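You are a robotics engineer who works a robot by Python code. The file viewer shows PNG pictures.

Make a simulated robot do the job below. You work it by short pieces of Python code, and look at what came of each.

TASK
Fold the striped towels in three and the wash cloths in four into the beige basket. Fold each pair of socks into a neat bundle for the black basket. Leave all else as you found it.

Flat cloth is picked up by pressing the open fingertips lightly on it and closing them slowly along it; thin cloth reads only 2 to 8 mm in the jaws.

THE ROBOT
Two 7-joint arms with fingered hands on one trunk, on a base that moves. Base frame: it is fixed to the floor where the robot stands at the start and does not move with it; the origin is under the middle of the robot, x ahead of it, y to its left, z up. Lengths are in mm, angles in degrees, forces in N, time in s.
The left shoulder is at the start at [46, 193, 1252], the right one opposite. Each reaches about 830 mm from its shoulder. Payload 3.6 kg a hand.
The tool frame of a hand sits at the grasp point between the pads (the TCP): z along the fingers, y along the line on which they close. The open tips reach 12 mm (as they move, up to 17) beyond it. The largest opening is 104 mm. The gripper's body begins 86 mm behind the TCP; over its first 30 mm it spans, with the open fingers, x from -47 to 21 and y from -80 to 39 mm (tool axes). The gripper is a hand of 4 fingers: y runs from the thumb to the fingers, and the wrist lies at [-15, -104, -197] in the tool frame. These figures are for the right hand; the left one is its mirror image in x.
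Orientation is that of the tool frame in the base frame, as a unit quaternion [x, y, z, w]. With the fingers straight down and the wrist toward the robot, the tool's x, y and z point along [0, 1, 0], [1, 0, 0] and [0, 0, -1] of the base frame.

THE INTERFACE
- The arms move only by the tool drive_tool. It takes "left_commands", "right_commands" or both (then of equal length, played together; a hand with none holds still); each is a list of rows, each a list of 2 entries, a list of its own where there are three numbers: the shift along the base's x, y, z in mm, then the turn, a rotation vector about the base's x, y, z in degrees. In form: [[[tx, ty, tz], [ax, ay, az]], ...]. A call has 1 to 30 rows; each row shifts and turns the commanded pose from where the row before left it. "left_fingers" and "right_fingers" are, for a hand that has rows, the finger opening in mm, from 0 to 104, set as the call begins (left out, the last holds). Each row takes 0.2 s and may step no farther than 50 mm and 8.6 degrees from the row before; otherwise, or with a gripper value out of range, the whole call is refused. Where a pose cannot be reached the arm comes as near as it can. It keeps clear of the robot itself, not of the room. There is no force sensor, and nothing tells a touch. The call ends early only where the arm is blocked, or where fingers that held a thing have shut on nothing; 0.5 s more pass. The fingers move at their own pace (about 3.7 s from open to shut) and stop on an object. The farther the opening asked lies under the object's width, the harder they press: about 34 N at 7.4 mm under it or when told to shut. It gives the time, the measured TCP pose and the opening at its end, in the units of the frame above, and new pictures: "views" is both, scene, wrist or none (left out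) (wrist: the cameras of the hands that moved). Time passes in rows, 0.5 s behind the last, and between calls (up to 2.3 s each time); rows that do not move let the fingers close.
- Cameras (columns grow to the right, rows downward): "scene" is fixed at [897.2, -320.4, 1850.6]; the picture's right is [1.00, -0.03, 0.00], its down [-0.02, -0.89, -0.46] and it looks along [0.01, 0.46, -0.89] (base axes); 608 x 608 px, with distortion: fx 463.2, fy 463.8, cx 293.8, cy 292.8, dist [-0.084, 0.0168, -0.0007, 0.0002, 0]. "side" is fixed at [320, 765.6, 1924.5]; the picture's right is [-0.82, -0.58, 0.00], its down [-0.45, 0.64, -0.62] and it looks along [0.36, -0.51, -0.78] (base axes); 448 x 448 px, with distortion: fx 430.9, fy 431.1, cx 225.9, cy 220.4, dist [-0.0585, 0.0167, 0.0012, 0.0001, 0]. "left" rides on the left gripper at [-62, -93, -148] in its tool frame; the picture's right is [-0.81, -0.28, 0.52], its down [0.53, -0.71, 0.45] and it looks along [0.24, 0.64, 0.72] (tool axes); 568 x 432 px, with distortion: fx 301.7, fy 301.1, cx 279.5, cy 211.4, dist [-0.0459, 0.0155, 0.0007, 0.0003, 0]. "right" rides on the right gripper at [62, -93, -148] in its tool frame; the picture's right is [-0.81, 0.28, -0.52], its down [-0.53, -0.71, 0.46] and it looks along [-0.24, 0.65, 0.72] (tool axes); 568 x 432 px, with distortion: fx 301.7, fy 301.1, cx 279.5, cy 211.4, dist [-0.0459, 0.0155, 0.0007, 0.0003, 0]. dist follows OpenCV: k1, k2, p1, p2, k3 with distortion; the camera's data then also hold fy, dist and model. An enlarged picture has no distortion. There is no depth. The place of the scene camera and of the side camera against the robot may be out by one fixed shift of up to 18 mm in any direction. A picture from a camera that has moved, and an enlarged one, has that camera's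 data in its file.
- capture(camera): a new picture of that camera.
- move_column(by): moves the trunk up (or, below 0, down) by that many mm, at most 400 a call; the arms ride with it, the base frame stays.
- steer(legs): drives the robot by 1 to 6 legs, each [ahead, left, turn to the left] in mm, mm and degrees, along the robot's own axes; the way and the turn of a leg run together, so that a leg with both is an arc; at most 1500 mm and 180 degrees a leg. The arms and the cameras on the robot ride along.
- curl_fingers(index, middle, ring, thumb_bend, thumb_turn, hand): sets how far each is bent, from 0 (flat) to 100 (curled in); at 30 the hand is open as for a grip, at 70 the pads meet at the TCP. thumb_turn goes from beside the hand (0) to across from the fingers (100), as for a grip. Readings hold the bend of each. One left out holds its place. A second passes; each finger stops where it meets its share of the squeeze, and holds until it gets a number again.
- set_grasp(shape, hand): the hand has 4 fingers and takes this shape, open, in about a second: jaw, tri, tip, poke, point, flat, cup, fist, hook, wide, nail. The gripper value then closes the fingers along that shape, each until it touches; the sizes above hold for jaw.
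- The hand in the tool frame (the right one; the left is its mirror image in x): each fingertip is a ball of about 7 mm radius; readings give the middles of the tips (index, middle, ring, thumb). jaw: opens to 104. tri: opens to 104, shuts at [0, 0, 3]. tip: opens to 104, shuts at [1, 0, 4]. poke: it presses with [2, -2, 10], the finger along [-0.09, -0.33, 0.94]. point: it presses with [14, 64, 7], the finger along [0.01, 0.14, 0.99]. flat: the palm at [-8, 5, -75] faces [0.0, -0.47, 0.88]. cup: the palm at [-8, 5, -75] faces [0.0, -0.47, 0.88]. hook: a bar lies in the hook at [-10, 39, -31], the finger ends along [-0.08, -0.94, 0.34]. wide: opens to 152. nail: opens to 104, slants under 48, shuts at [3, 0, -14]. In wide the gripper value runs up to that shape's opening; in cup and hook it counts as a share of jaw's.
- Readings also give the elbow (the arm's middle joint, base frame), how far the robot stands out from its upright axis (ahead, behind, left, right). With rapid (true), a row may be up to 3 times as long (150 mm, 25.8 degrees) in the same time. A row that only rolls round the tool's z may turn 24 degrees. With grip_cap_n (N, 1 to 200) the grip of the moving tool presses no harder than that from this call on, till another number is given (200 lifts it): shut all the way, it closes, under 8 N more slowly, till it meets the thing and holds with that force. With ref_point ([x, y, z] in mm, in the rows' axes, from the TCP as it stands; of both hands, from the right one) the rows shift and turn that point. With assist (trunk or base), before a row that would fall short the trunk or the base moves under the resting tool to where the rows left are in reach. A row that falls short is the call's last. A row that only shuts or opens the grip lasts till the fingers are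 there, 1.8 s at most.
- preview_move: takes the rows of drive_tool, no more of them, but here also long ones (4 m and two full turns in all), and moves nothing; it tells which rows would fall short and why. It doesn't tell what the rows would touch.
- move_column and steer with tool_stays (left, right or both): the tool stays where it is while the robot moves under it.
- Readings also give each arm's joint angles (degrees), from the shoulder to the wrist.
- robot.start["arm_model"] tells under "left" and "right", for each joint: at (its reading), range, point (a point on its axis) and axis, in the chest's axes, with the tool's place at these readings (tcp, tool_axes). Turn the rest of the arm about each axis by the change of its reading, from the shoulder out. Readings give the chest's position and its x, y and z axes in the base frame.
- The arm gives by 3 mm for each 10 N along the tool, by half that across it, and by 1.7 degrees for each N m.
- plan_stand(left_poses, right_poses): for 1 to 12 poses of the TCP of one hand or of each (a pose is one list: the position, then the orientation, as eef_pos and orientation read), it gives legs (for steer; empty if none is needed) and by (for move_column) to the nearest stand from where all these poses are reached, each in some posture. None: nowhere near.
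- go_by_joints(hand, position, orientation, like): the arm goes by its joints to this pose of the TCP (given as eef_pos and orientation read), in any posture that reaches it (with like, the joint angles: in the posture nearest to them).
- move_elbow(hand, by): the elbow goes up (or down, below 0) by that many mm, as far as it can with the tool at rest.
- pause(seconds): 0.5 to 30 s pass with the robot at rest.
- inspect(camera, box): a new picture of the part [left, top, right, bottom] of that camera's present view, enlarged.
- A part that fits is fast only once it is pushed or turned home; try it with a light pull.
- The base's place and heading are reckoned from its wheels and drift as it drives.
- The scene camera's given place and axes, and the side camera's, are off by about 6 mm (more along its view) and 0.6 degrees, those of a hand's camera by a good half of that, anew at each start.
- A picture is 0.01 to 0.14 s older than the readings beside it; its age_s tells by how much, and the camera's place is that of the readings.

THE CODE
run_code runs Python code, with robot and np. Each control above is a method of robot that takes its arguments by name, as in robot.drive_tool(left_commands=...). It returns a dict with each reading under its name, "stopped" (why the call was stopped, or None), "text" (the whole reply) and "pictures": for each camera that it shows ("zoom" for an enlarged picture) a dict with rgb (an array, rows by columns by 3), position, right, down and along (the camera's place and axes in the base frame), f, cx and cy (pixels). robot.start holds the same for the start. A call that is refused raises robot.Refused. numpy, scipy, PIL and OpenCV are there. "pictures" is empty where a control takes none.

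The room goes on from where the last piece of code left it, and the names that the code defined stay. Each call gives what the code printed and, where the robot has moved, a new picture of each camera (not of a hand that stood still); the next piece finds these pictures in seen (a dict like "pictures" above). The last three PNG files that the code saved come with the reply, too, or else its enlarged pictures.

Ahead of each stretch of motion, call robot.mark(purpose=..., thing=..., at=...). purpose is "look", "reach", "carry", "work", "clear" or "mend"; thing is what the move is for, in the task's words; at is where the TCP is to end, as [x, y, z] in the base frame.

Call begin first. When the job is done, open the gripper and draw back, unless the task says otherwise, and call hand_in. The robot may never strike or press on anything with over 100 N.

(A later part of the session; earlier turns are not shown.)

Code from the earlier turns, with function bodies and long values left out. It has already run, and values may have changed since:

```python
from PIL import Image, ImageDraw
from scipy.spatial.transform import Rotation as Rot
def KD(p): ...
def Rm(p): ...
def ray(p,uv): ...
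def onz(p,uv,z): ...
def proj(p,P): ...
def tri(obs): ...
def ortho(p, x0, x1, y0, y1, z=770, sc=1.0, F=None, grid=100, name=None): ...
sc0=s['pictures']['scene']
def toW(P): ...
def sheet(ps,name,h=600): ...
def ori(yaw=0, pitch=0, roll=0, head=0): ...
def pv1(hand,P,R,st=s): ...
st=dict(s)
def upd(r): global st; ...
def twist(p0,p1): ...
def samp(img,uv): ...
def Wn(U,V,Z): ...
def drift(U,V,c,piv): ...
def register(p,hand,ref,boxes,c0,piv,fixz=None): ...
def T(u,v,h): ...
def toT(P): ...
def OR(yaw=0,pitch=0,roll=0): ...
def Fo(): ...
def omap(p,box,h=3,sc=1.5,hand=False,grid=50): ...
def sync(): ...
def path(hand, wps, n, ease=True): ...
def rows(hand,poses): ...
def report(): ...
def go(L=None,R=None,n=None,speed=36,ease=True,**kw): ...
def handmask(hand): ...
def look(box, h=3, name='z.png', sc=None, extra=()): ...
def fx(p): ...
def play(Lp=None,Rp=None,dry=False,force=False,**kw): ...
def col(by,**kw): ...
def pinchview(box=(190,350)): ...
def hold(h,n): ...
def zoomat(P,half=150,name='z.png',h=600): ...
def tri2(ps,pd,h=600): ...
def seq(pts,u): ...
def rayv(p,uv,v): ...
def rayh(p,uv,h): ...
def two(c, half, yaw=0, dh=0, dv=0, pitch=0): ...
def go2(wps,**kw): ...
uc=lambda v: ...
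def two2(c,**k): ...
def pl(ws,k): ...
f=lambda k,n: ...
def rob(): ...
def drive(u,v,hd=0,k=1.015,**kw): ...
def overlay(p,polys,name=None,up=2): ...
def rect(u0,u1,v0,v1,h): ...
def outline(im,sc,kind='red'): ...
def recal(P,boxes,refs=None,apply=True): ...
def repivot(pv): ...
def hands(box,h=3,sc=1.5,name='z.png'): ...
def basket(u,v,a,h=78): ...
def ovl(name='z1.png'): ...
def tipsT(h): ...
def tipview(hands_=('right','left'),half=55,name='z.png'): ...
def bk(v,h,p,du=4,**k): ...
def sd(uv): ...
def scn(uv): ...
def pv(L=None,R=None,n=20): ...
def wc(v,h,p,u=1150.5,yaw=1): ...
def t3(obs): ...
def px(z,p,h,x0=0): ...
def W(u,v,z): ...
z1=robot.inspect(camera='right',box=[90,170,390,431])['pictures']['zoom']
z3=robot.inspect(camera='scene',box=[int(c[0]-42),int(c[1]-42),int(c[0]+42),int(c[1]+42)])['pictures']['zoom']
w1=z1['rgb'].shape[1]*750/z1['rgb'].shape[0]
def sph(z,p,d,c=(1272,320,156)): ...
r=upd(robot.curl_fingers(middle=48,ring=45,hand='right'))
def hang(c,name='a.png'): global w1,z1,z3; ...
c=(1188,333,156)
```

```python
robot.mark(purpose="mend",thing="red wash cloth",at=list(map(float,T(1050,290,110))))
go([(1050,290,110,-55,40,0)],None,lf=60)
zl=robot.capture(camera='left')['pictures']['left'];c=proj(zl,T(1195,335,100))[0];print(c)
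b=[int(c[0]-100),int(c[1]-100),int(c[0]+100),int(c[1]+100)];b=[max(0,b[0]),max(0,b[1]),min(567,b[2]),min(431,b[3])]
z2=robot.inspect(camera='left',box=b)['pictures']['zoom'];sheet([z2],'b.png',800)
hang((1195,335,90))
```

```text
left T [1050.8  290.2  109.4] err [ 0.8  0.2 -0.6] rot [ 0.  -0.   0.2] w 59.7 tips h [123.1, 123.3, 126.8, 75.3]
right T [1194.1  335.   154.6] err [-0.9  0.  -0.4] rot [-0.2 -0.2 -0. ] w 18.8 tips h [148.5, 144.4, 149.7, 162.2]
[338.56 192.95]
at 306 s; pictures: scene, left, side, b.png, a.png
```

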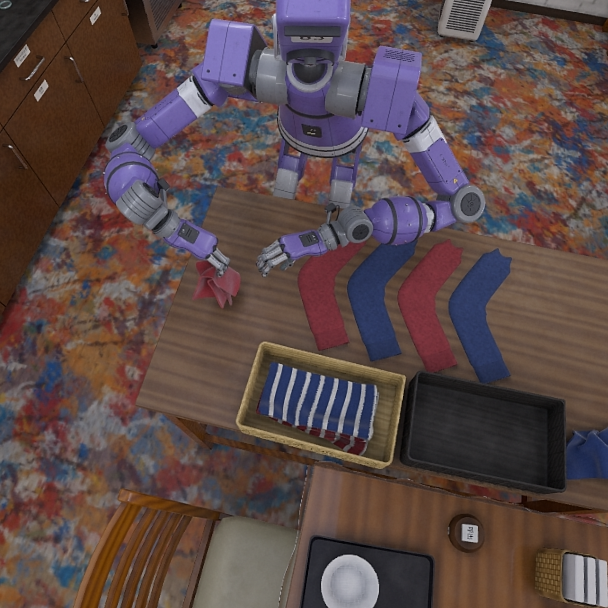

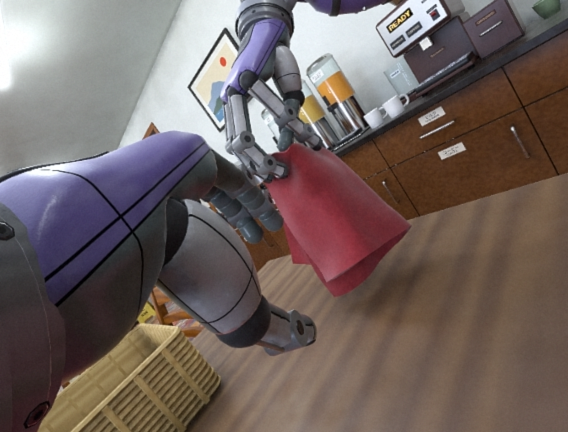

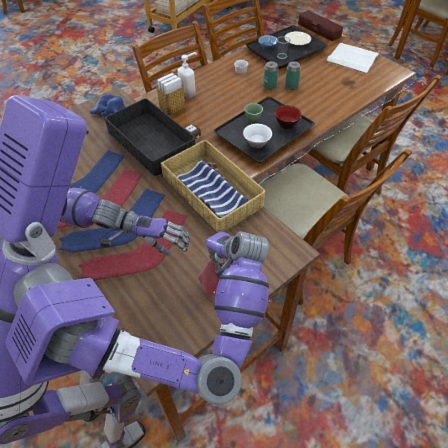

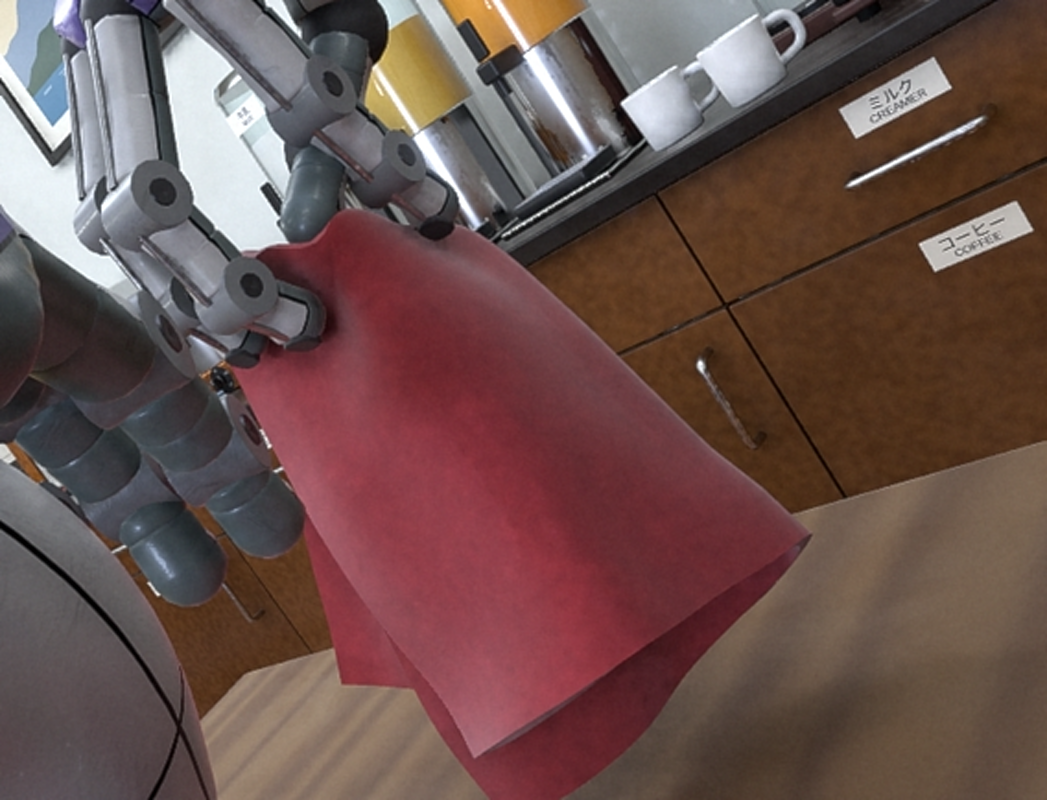

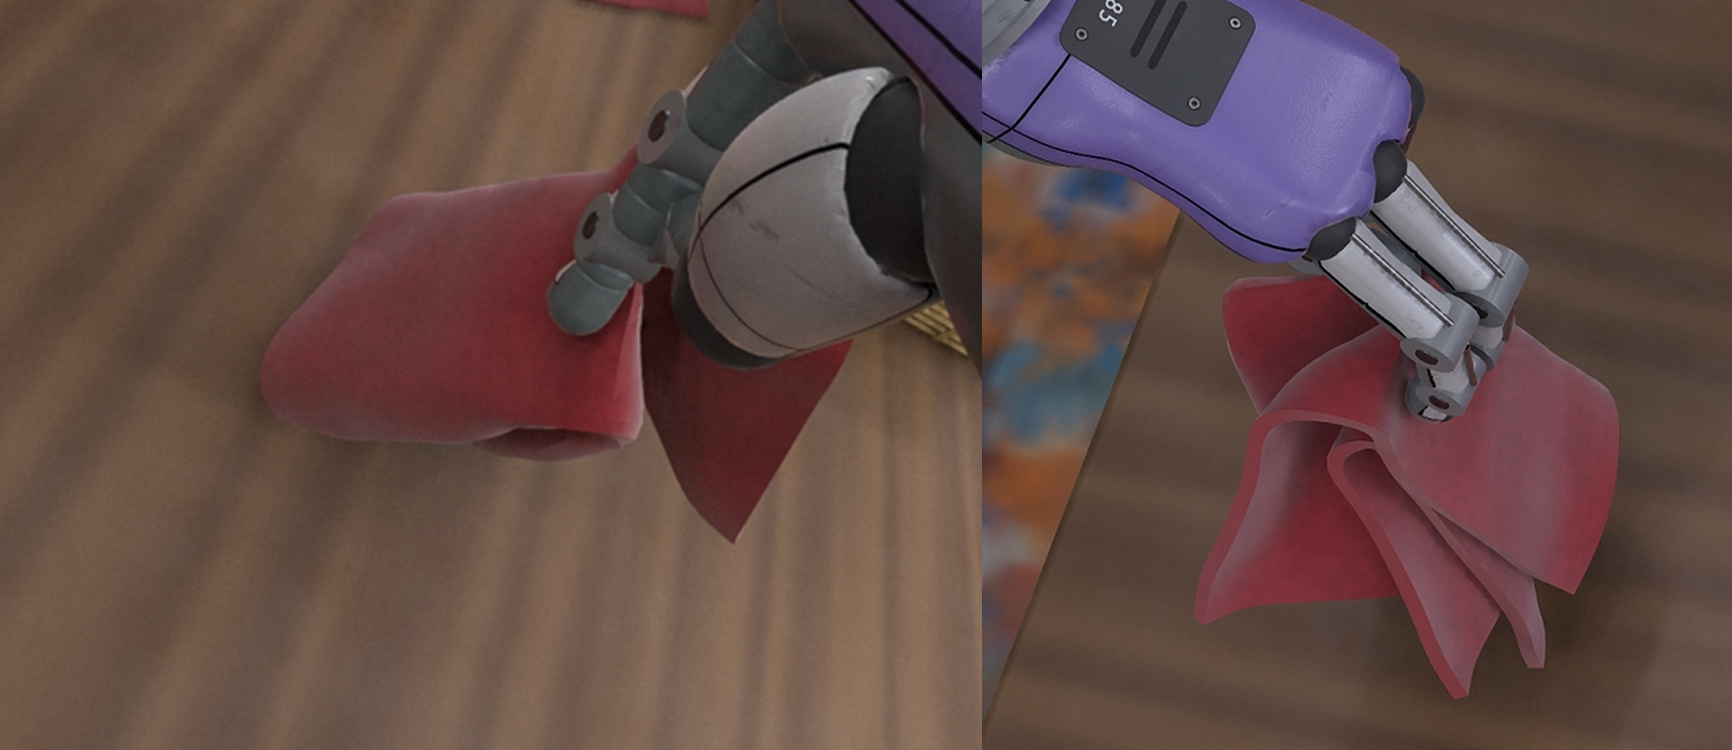

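```python
Fc,e=t3([(z2,px(z2,(808,538),800)),(z1,px(z1,(264,385),750))]);print('F corner',Fc,e)
Oc,e=t3([(z2,px(z2,(475,755),800)),(fx(z3),px(z3,(1575,592),750,w1))]);print('O corner',Oc,e)
def rotp(p,c0,c1,a):
    return np.array(c1)+Rot.from_euler('z',a,degrees=True).apply(np.array(p)-c0)
F2=rotp(Fc,(1194,335,155),(1190,385,205),-95);O2=rotp(Oc,(1194,335,155),(1190,385,205),-95);print(F2,O2,np.degrees(np.arctan2(*(O2-F2)[[1,0]])))
for yw in (10,25,40):
    pv([(1030,320,125,-20,15,-30),(1070,340,130,yw,0,-60),(F2[0]+10,F2[1]+5,F2[2]+5,yw,0,-60)],[(1190,385,205,-10,0,0)],30)
```

```text
F corner [1202.4  291.5   37.8] [1.0, 1.0]
O corner [1133.2  360.1   37.8] [0.8, 0.8]
[1145.93  380.42   87.8 ] [1220.3   443.38   87.8 ] 40.24947206430971
every row is in reach
every row is in reach
every row is in reach
at 306 s; pictures: scene, side
```

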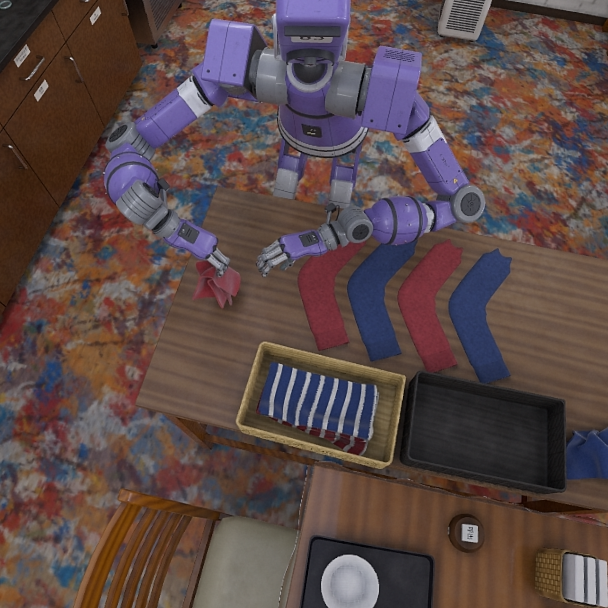

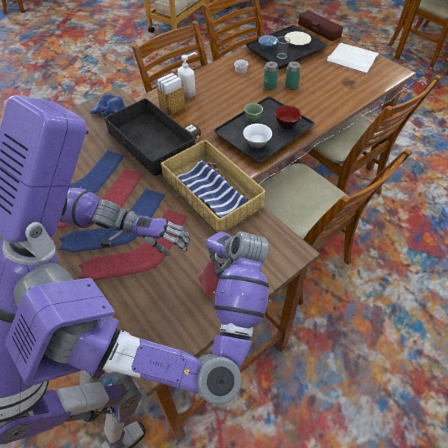

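```python
go([(1035,315,120,-20,18,-28),(1070,355,125,28,0,-60)],[(1190,385,205,-20,0,0)],lf=44)
def lz(p,k=90):
    zl=robot.capture(camera='left')['pictures']['left'];c=proj(zl,T(*p))[0]
    b=[max(0,int(c[0]-k)),max(0,int(c[1]-k)),min(567,int(c[0]+k)),min(431,int(c[1]+k))]
    return robot.inspect(camera='left',box=b)['pictures']['zoom']
z2=lz((1150,385,120),130);sheet([z2],'b.png',800)
hang((1180,390,140))
zoomat((1160,385,130),half=130,name='c.png',h=700)
```

```text
left T [1070.2  354.6  124.5] err [ 0.2 -0.4 -0.5] rot [ 0.2 -0.2 -0.1] w 44.1 tips h [121.1, 106.6, 92.1, 116.2]
right T [1188.8  385.5  204.7] err [-1.2  0.5 -0.3] rot [-0.  -0.1  0.2] w 18.8 tips h [199.0, 193.1, 198.1, 211.5]
at 310 s; pictures: scene, right, left, side, b.png, a.png, c.png
```

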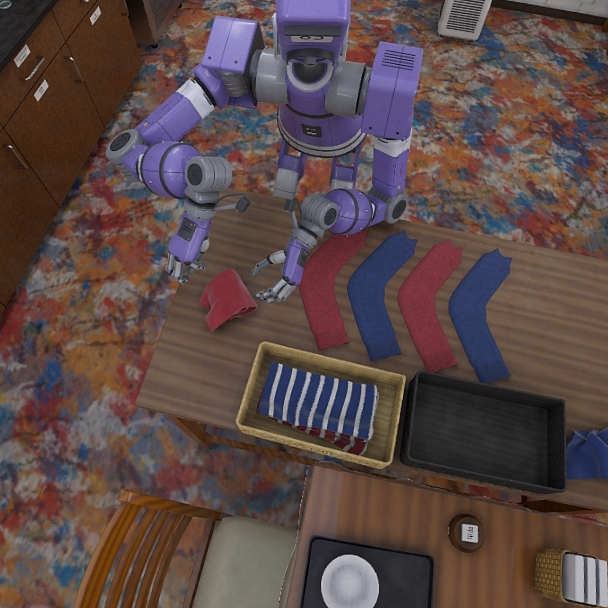

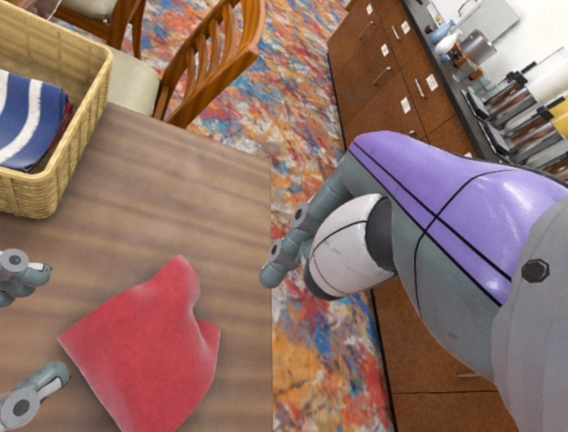

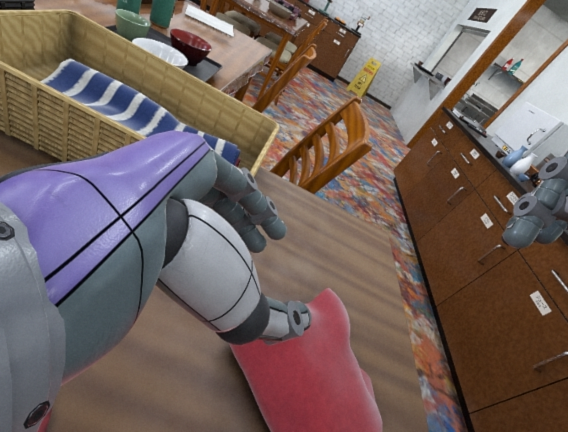

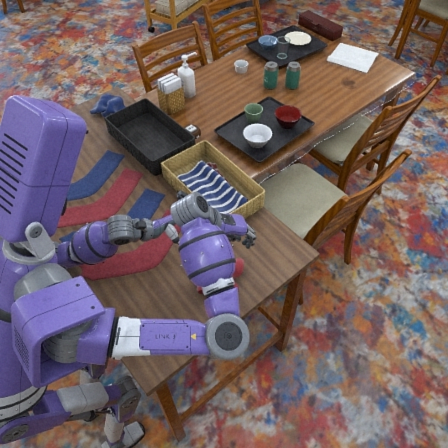

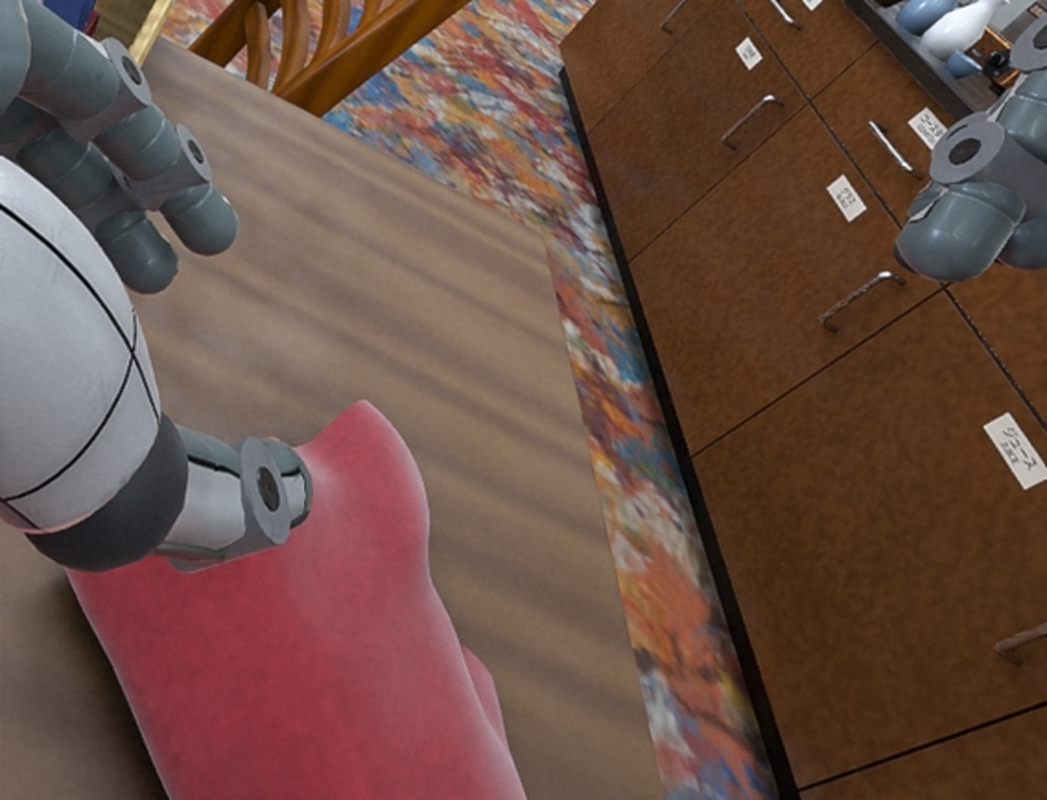

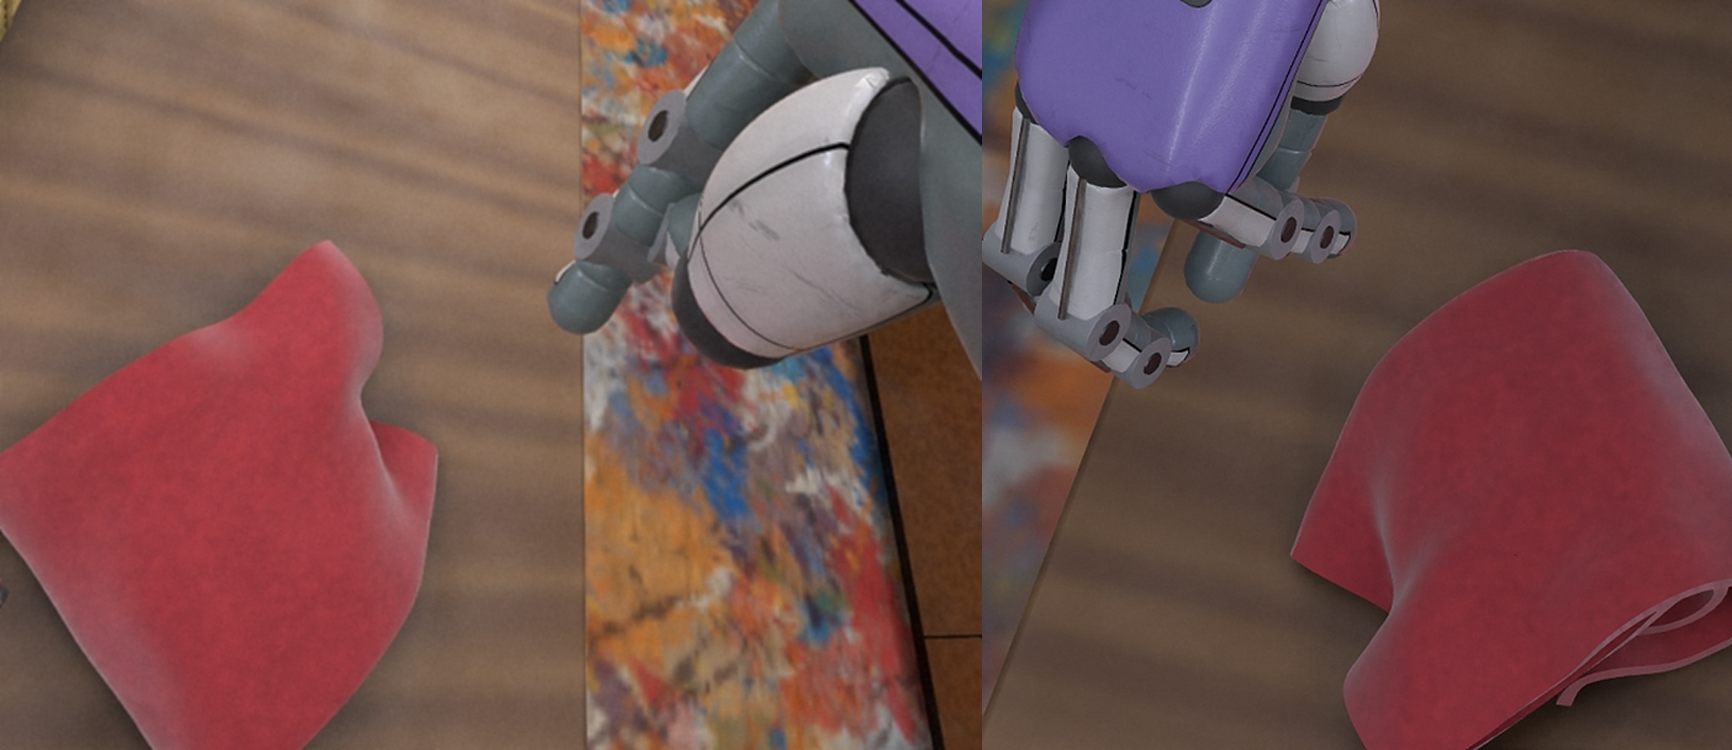

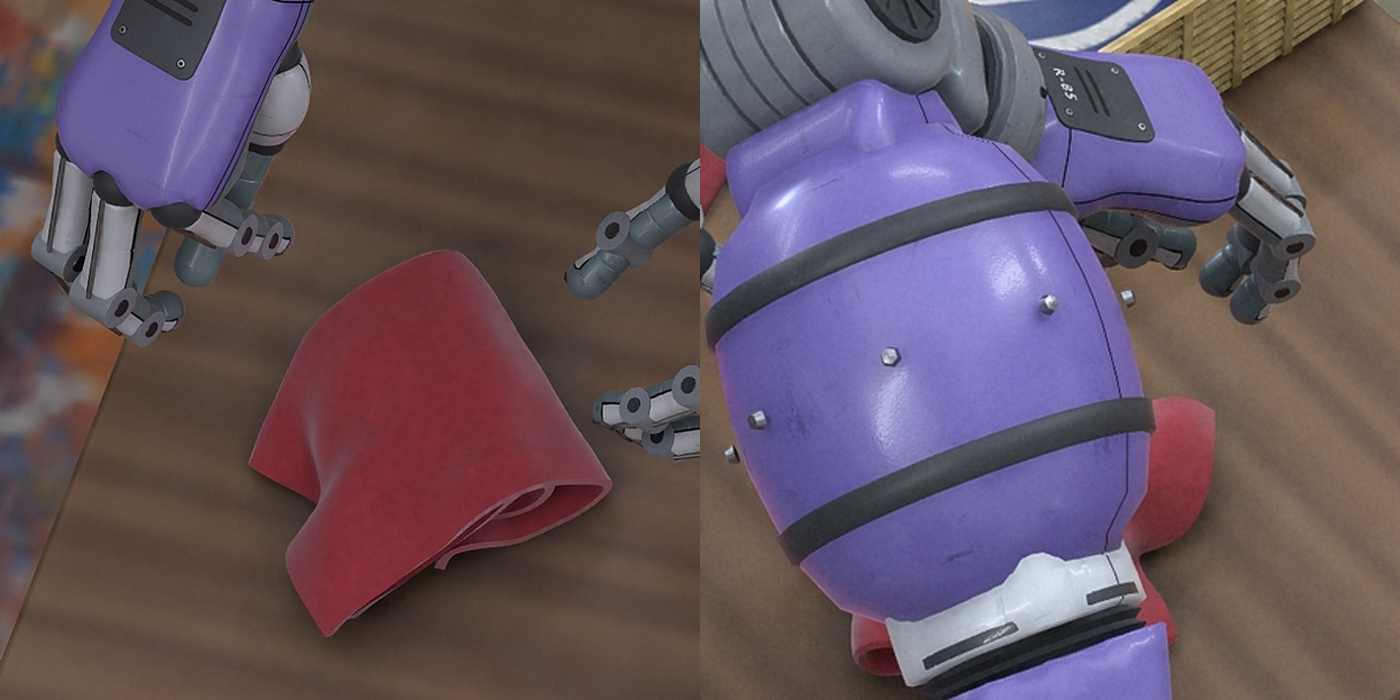

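```python
look((1060,1270,250,460),h=15,name='b.png',sc=3,extra=('right',))
c=proj(fx(sc0),T(1165,355,10))[0];z3=robot.inspect(camera='scene',box=[int(c[0]-38),int(c[1]-38),int(c[0]+38),int(c[1]+38)])['pictures']['zoom']
z1=robot.inspect(camera='right',box=[40,235,250,431])['pictures']['zoom']
sheet([z3,z1],'a.png',900)
```

```text
at 310 s; pictures: b.png
```

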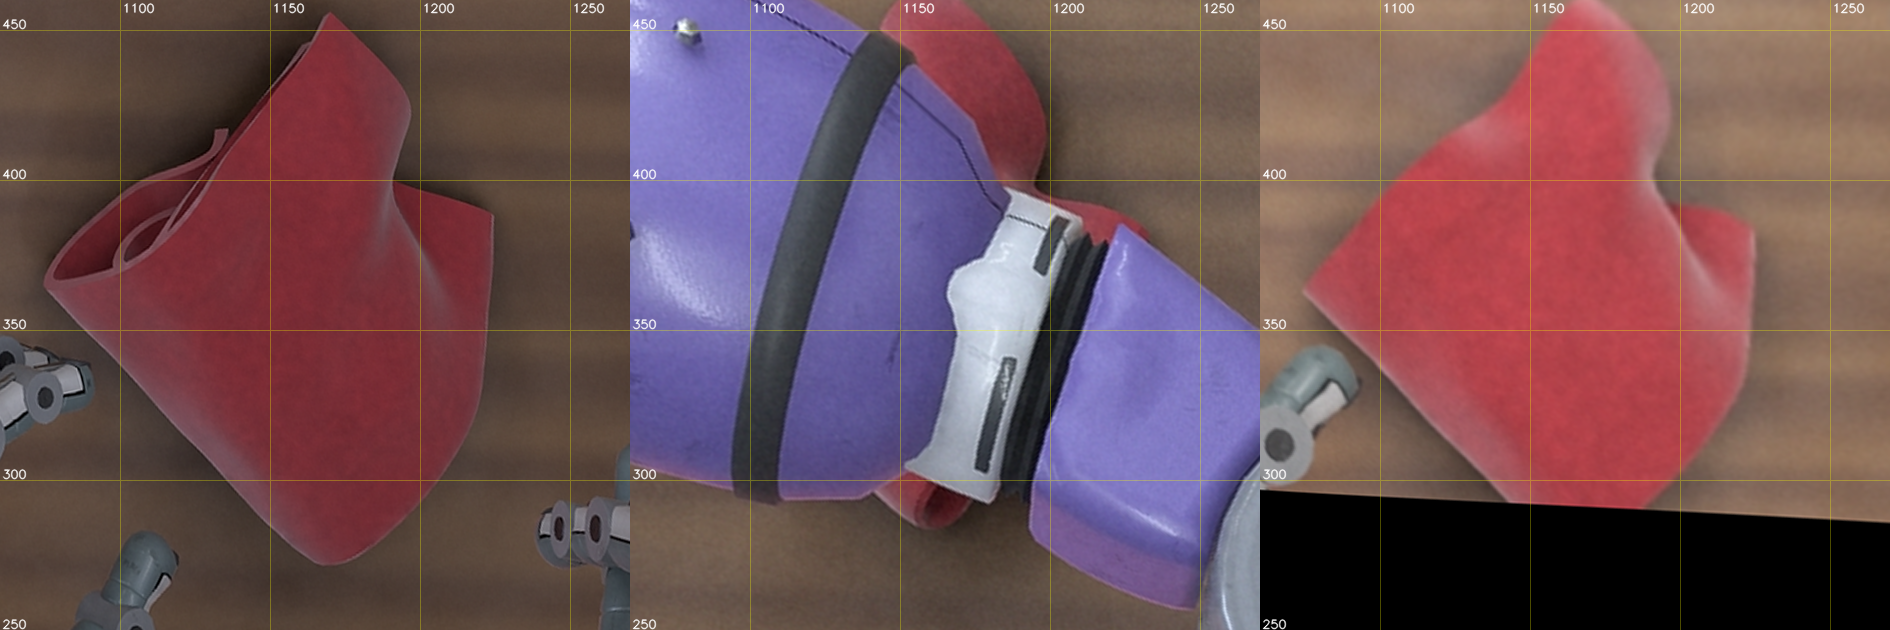

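View /tmp/a.png

```text
The path /tmp/a.png does not exist. Please provide a valid path.
```

```python
import os;print(os.getcwd())
c=proj(fx(sc0),T(1150,375,10))[0];z3=robot.inspect(camera='scene',box=[int(c[0]-38),int(c[1]-38),int(c[0]+38),int(c[1]+38)])['pictures']['zoom']
z1=robot.inspect(camera='right',box=[40,235,250,431])['pictures']['zoom']
sheet([z3,z1],'a2.png',900)
```

```text
/workdir/runs/start0
at 310 s; pictures: none, as the robot has not moved
```

```python
im=Image.open('a2.png');print(im.size);im.resize((1600,int(1600*im.size[1]/im.size[0]))).save('a.png')
```

```text
(2078, 900)
at 310 s; pictures: a.png
```

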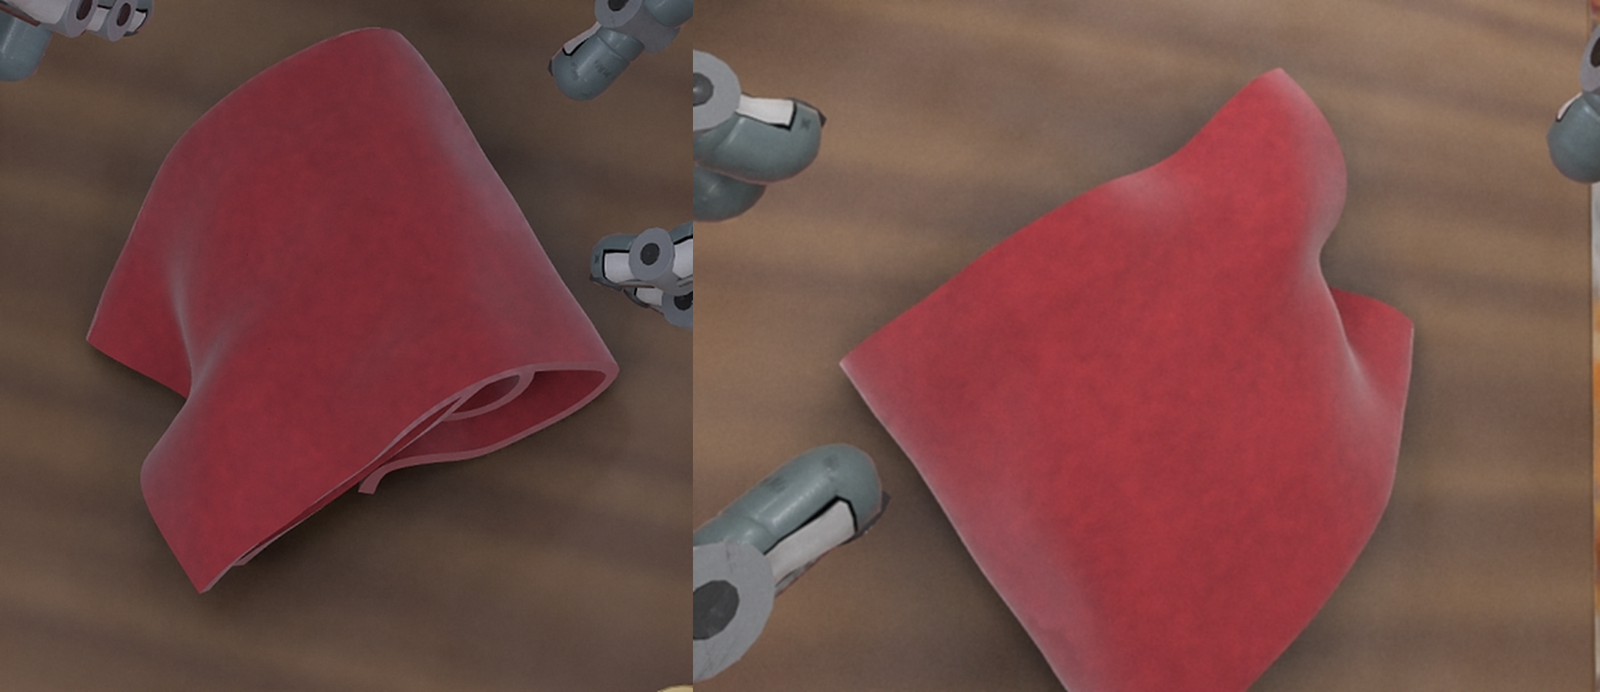

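```python
robot.mark(purpose="mend",thing="red wash cloth",at=list(map(float,T(1211,359,16))))
go([(1010,385,135,-20,0,0)],[(1205,368,110,-8,-2,0),(1212,359,44,0,-4,0)],lf=20,rf=41)
look((1060,1270,250,460),h=8,name='b.png',sc=3,extra=('right',))
print(np.round(tipsT('right'),0))
```

```text
left T [1009.8  384.7  134.6] err [-0.2 -0.3 -0.4] rot [ 0.1 -0.   0.1] w 18.6 tips h [123.9, 124.4, 125.7, 125.1]
right T [1211.1  358.9   43.7] err [-0.9 -0.1 -0.3] rot [-0.1  0.1 -0.1] w 42.0 tips h [30.9, 30.5, 33.8, 35.4]
[[1206.  386.   38.]
 [1223.  387.   38.]
 [1239.  386.   41.]
 [1212.  329.   42.]]
at 313 s; pictures: scene, right, left, side, b.png
```

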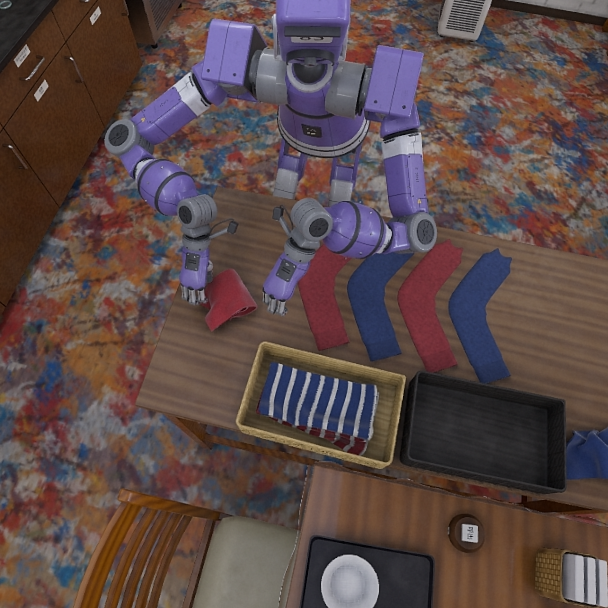

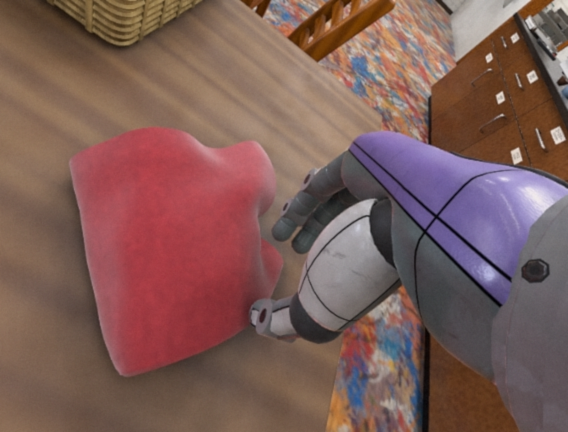

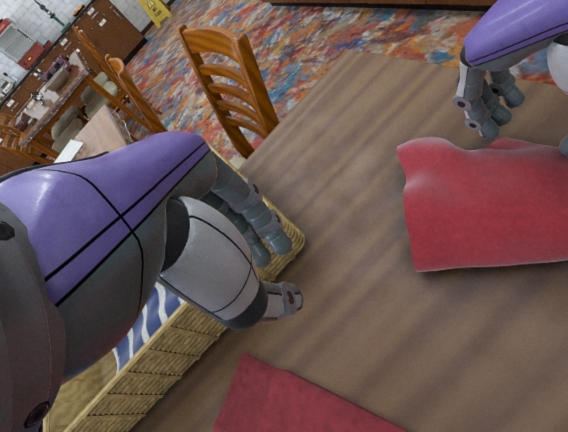

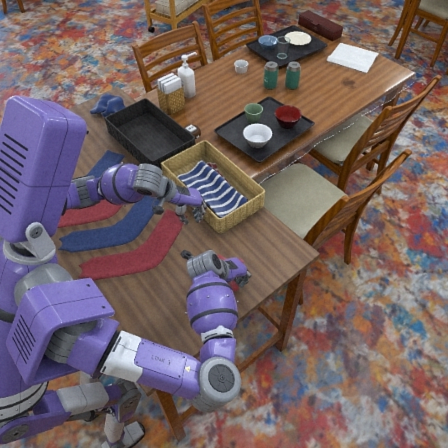

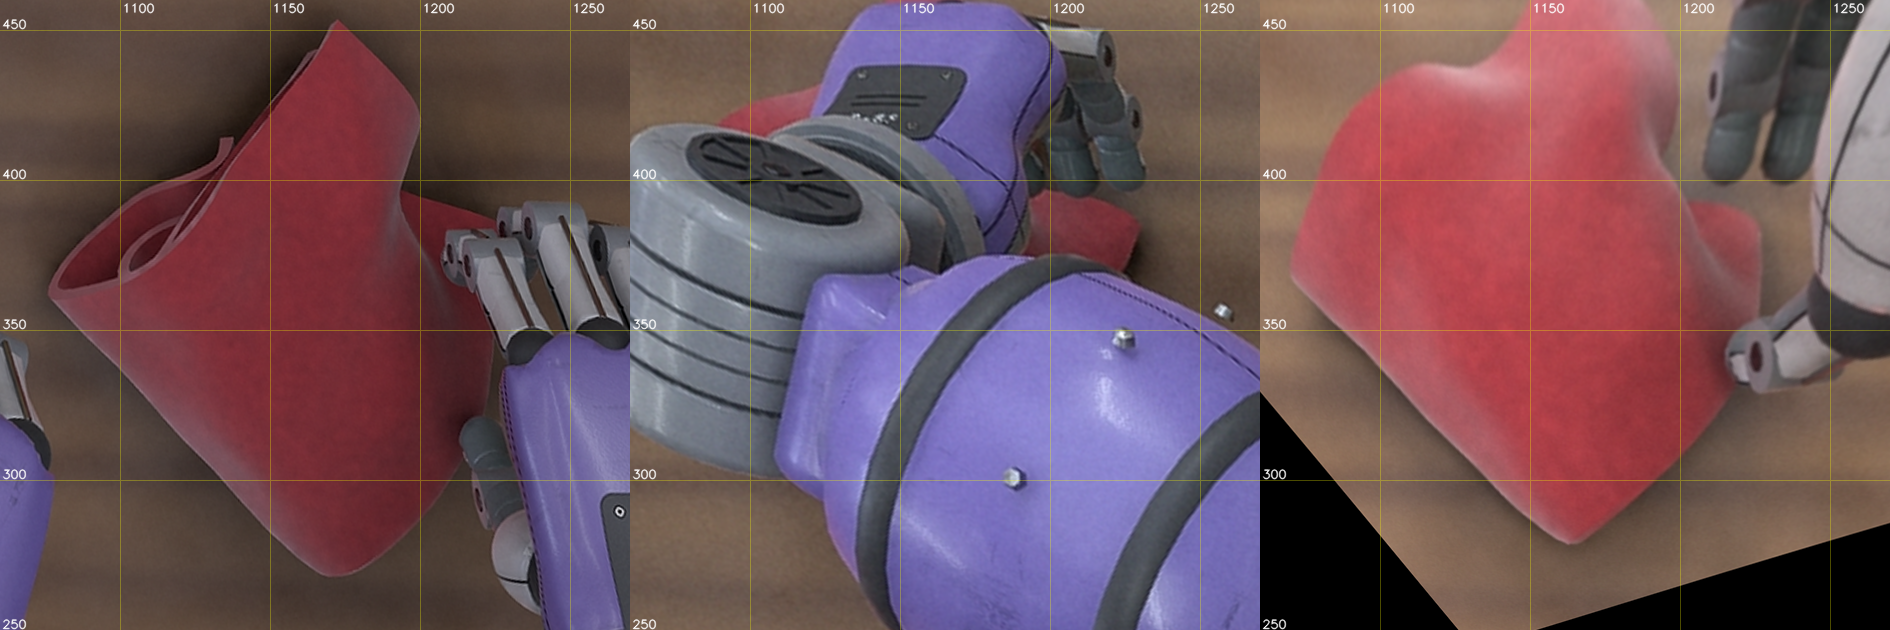

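```python
go(None,[(1209,354,16,-5,-3,0)],n=3)
n=9
play(None,[(T(1209-0.8*f(k,6),354-9*f(k,6),16-0.7*f(k,3)),OR(-5,-3+3*f(k,6),0)) for k in range(1,n+1)],rf=0)
z1=robot.inspect(camera='right',box=[130,160,370,380])['pictures']['zoom']
c=proj(fx(sc0),T(1180,365,10))[0];z3=robot.inspect(camera='scene',box=[int(c[0]-38),int(c[1]-38),int(c[0]+38),int(c[1]+38)])['pictures']['zoom']
sheet([z3,z1],'a.png',700);print(np.round(tipsT('right'),0))
```

```text
left T [1009.8  384.8  134.9] err [-0.2 -0.2 -0.1] rot [0.  0.1 0.2] w 18.6 tips h [124.2, 124.7, 126.1, 125.4]
right T [1207.9  354.9   17.1] err [-1.1  0.9  1.1] rot [-0.3  0.2 -0.1] w 42.3 tips h [4.9, 4.5, 7.9, 8.2]
left T [1009.8  384.8  134.8] err [-0.2 -0.2 -0.2] rot [0.  0.1 0.2] w 18.6 tips h [124.1, 124.6, 126.0, 125.3]
right T [1206.6  345.8   16.4] err [-1.6  0.8  1.1] rot [ 0.2 -0.1 -0.2] w 0.0 tips h [4.0, 5.5, 8.0, 5.5]
[[1200.  354.   11.]
 [1218.  344.   12.]
 [1234.  343.   15.]
 [1205.  336.   13.]]
at 316 s; pictures: scene, right, side, a.png
```

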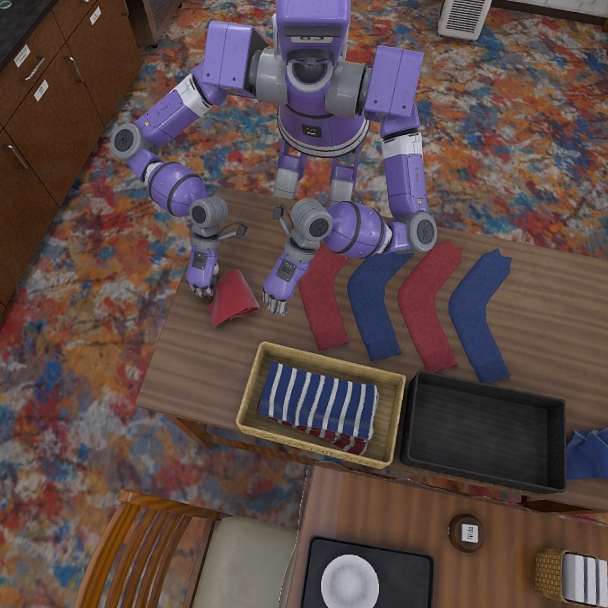

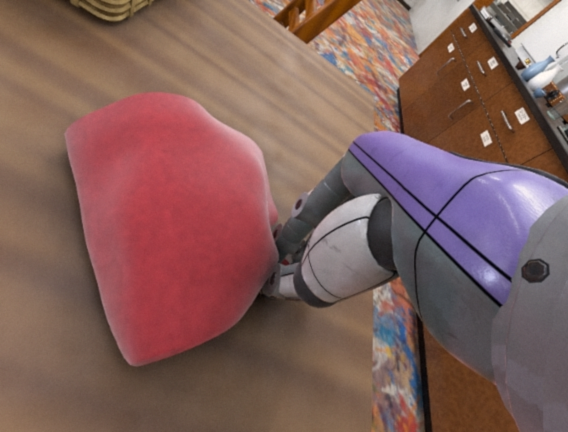

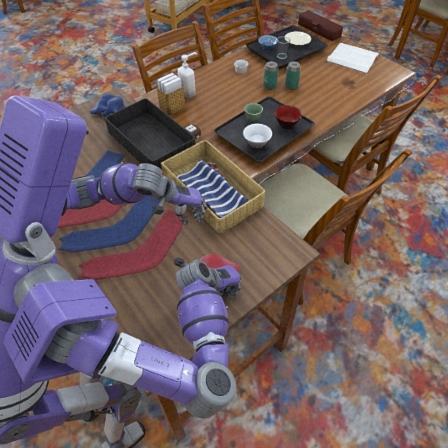

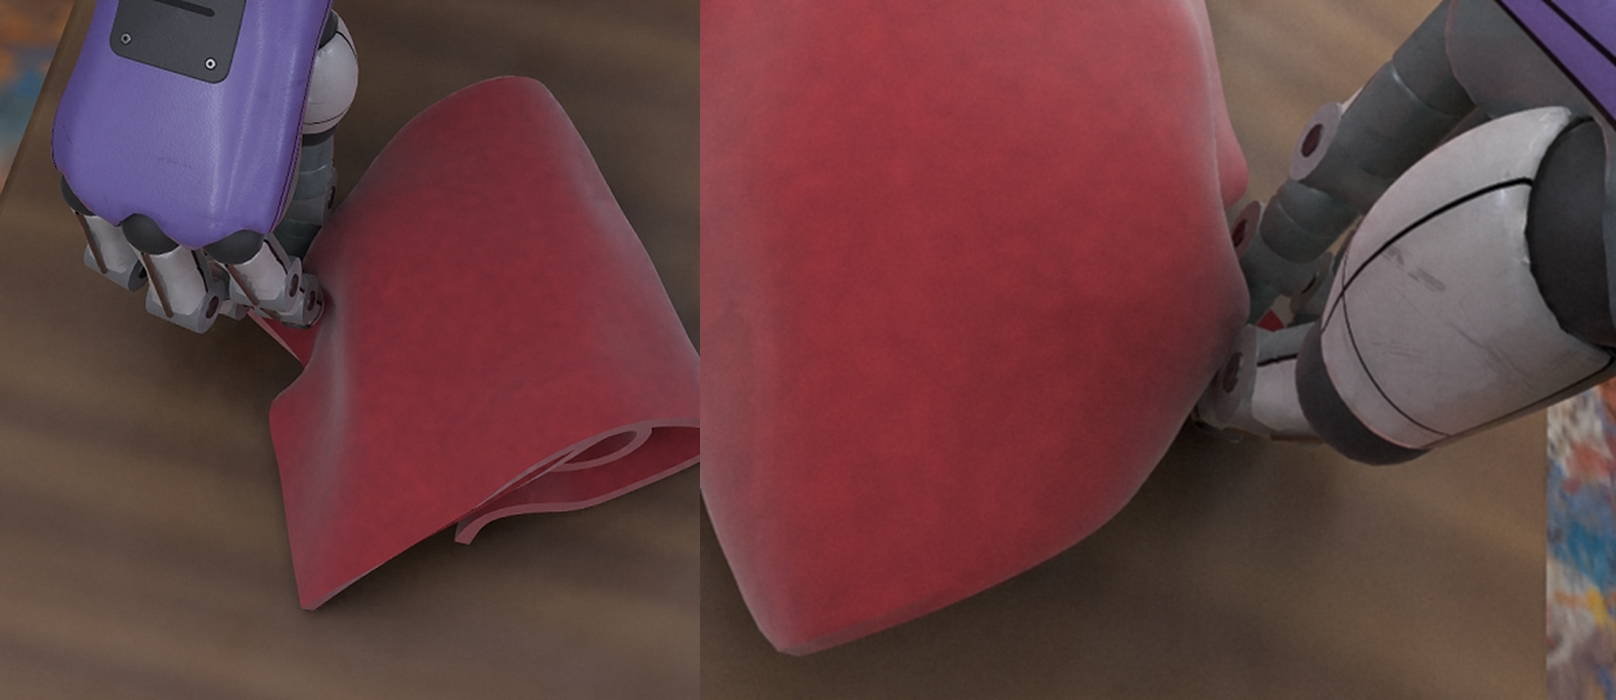

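```python
go(None,[(1212,375,45,-5,0,0),(1215,420,75,-5,0,0)],n=5)
z1=robot.capture(camera='right')['pictures']['right']
c=proj(fx(sc0),T(1180,400,30))[0];z3=robot.inspect(camera='scene',box=[int(c[0]-45),int(c[1]-45),int(c[0]+45),int(c[1]+45)])['pictures']['zoom']
sheet([z3,z1],'a.png',700);print(np.round(tipsT('right'),0))
```

```text
left T [1009.8  384.9  134.8] err [-0.2 -0.1 -0.2] rot [0.  0.1 0.2] w 18.6 tips h [124.1, 124.6, 126.0, 125.3]
right T [1213.4  420.2   74.8] err [-1.6  0.2 -0.2] rot [ 0.3 -0.2 -0.1] w 0.0 tips h [62.9, 66.4, 67.8, 66.8]
[[1206.  426.   70.]
 [1224.  419.   73.]
 [1242.  422.   75.]
 [1214.  420.   74.]]
at 318 s; pictures: scene, right, side, a.png
```

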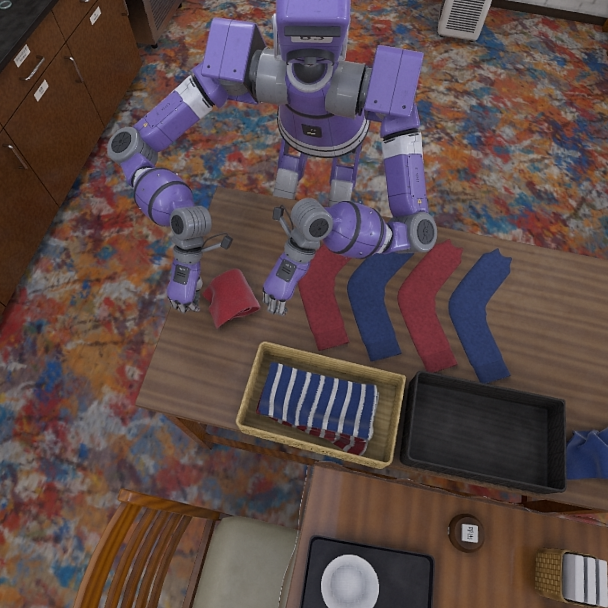

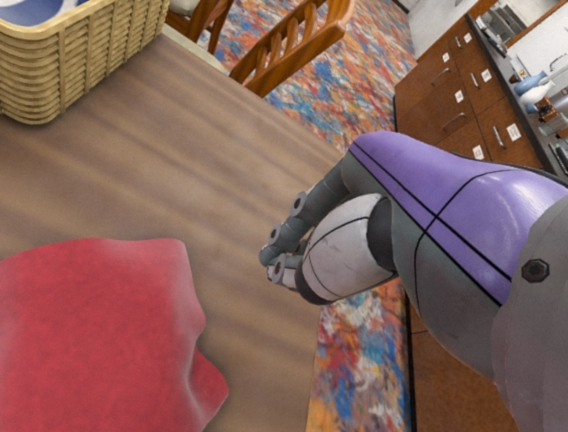

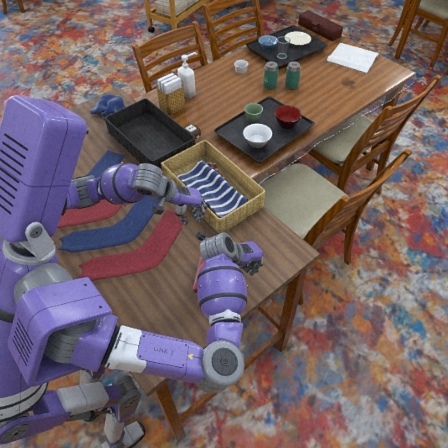

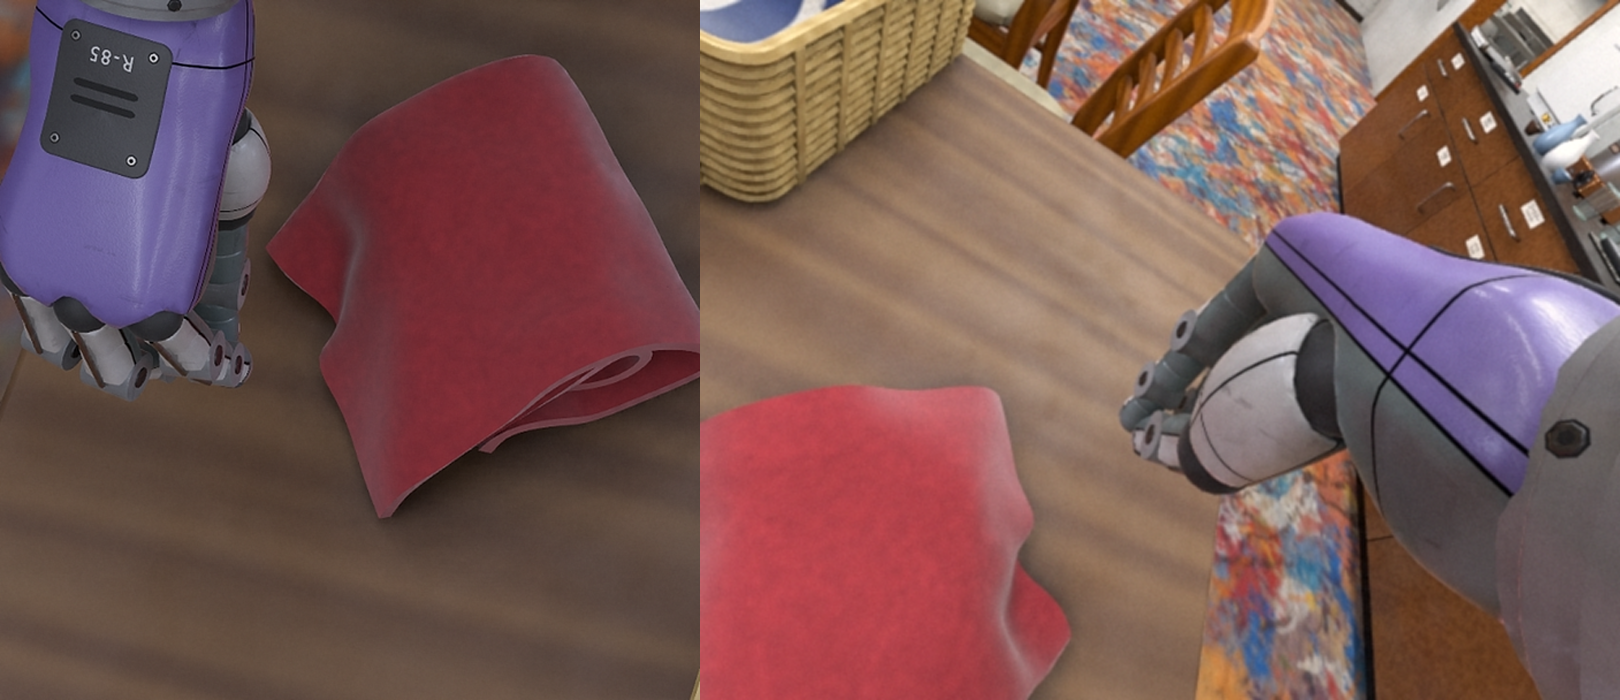

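```python
look((1060,1270,250,460),h=12,name='b.png',sc=2.2,extra=('right','left'))
c=proj(fx(sc0),T(1155,365,10))[0];z3=robot.inspect(camera='scene',box=[int(c[0]-38),int(c[1]-38),int(c[0]+38),int(c[1]+38)])['pictures']['zoom']
z2=robot.inspect(camera='left',box=[370,100,567,297])['pictures']['zoom']
sheet([z3,z2],'a.png',750)
```

```text
at 318 s; pictures: b.png, a.png
```

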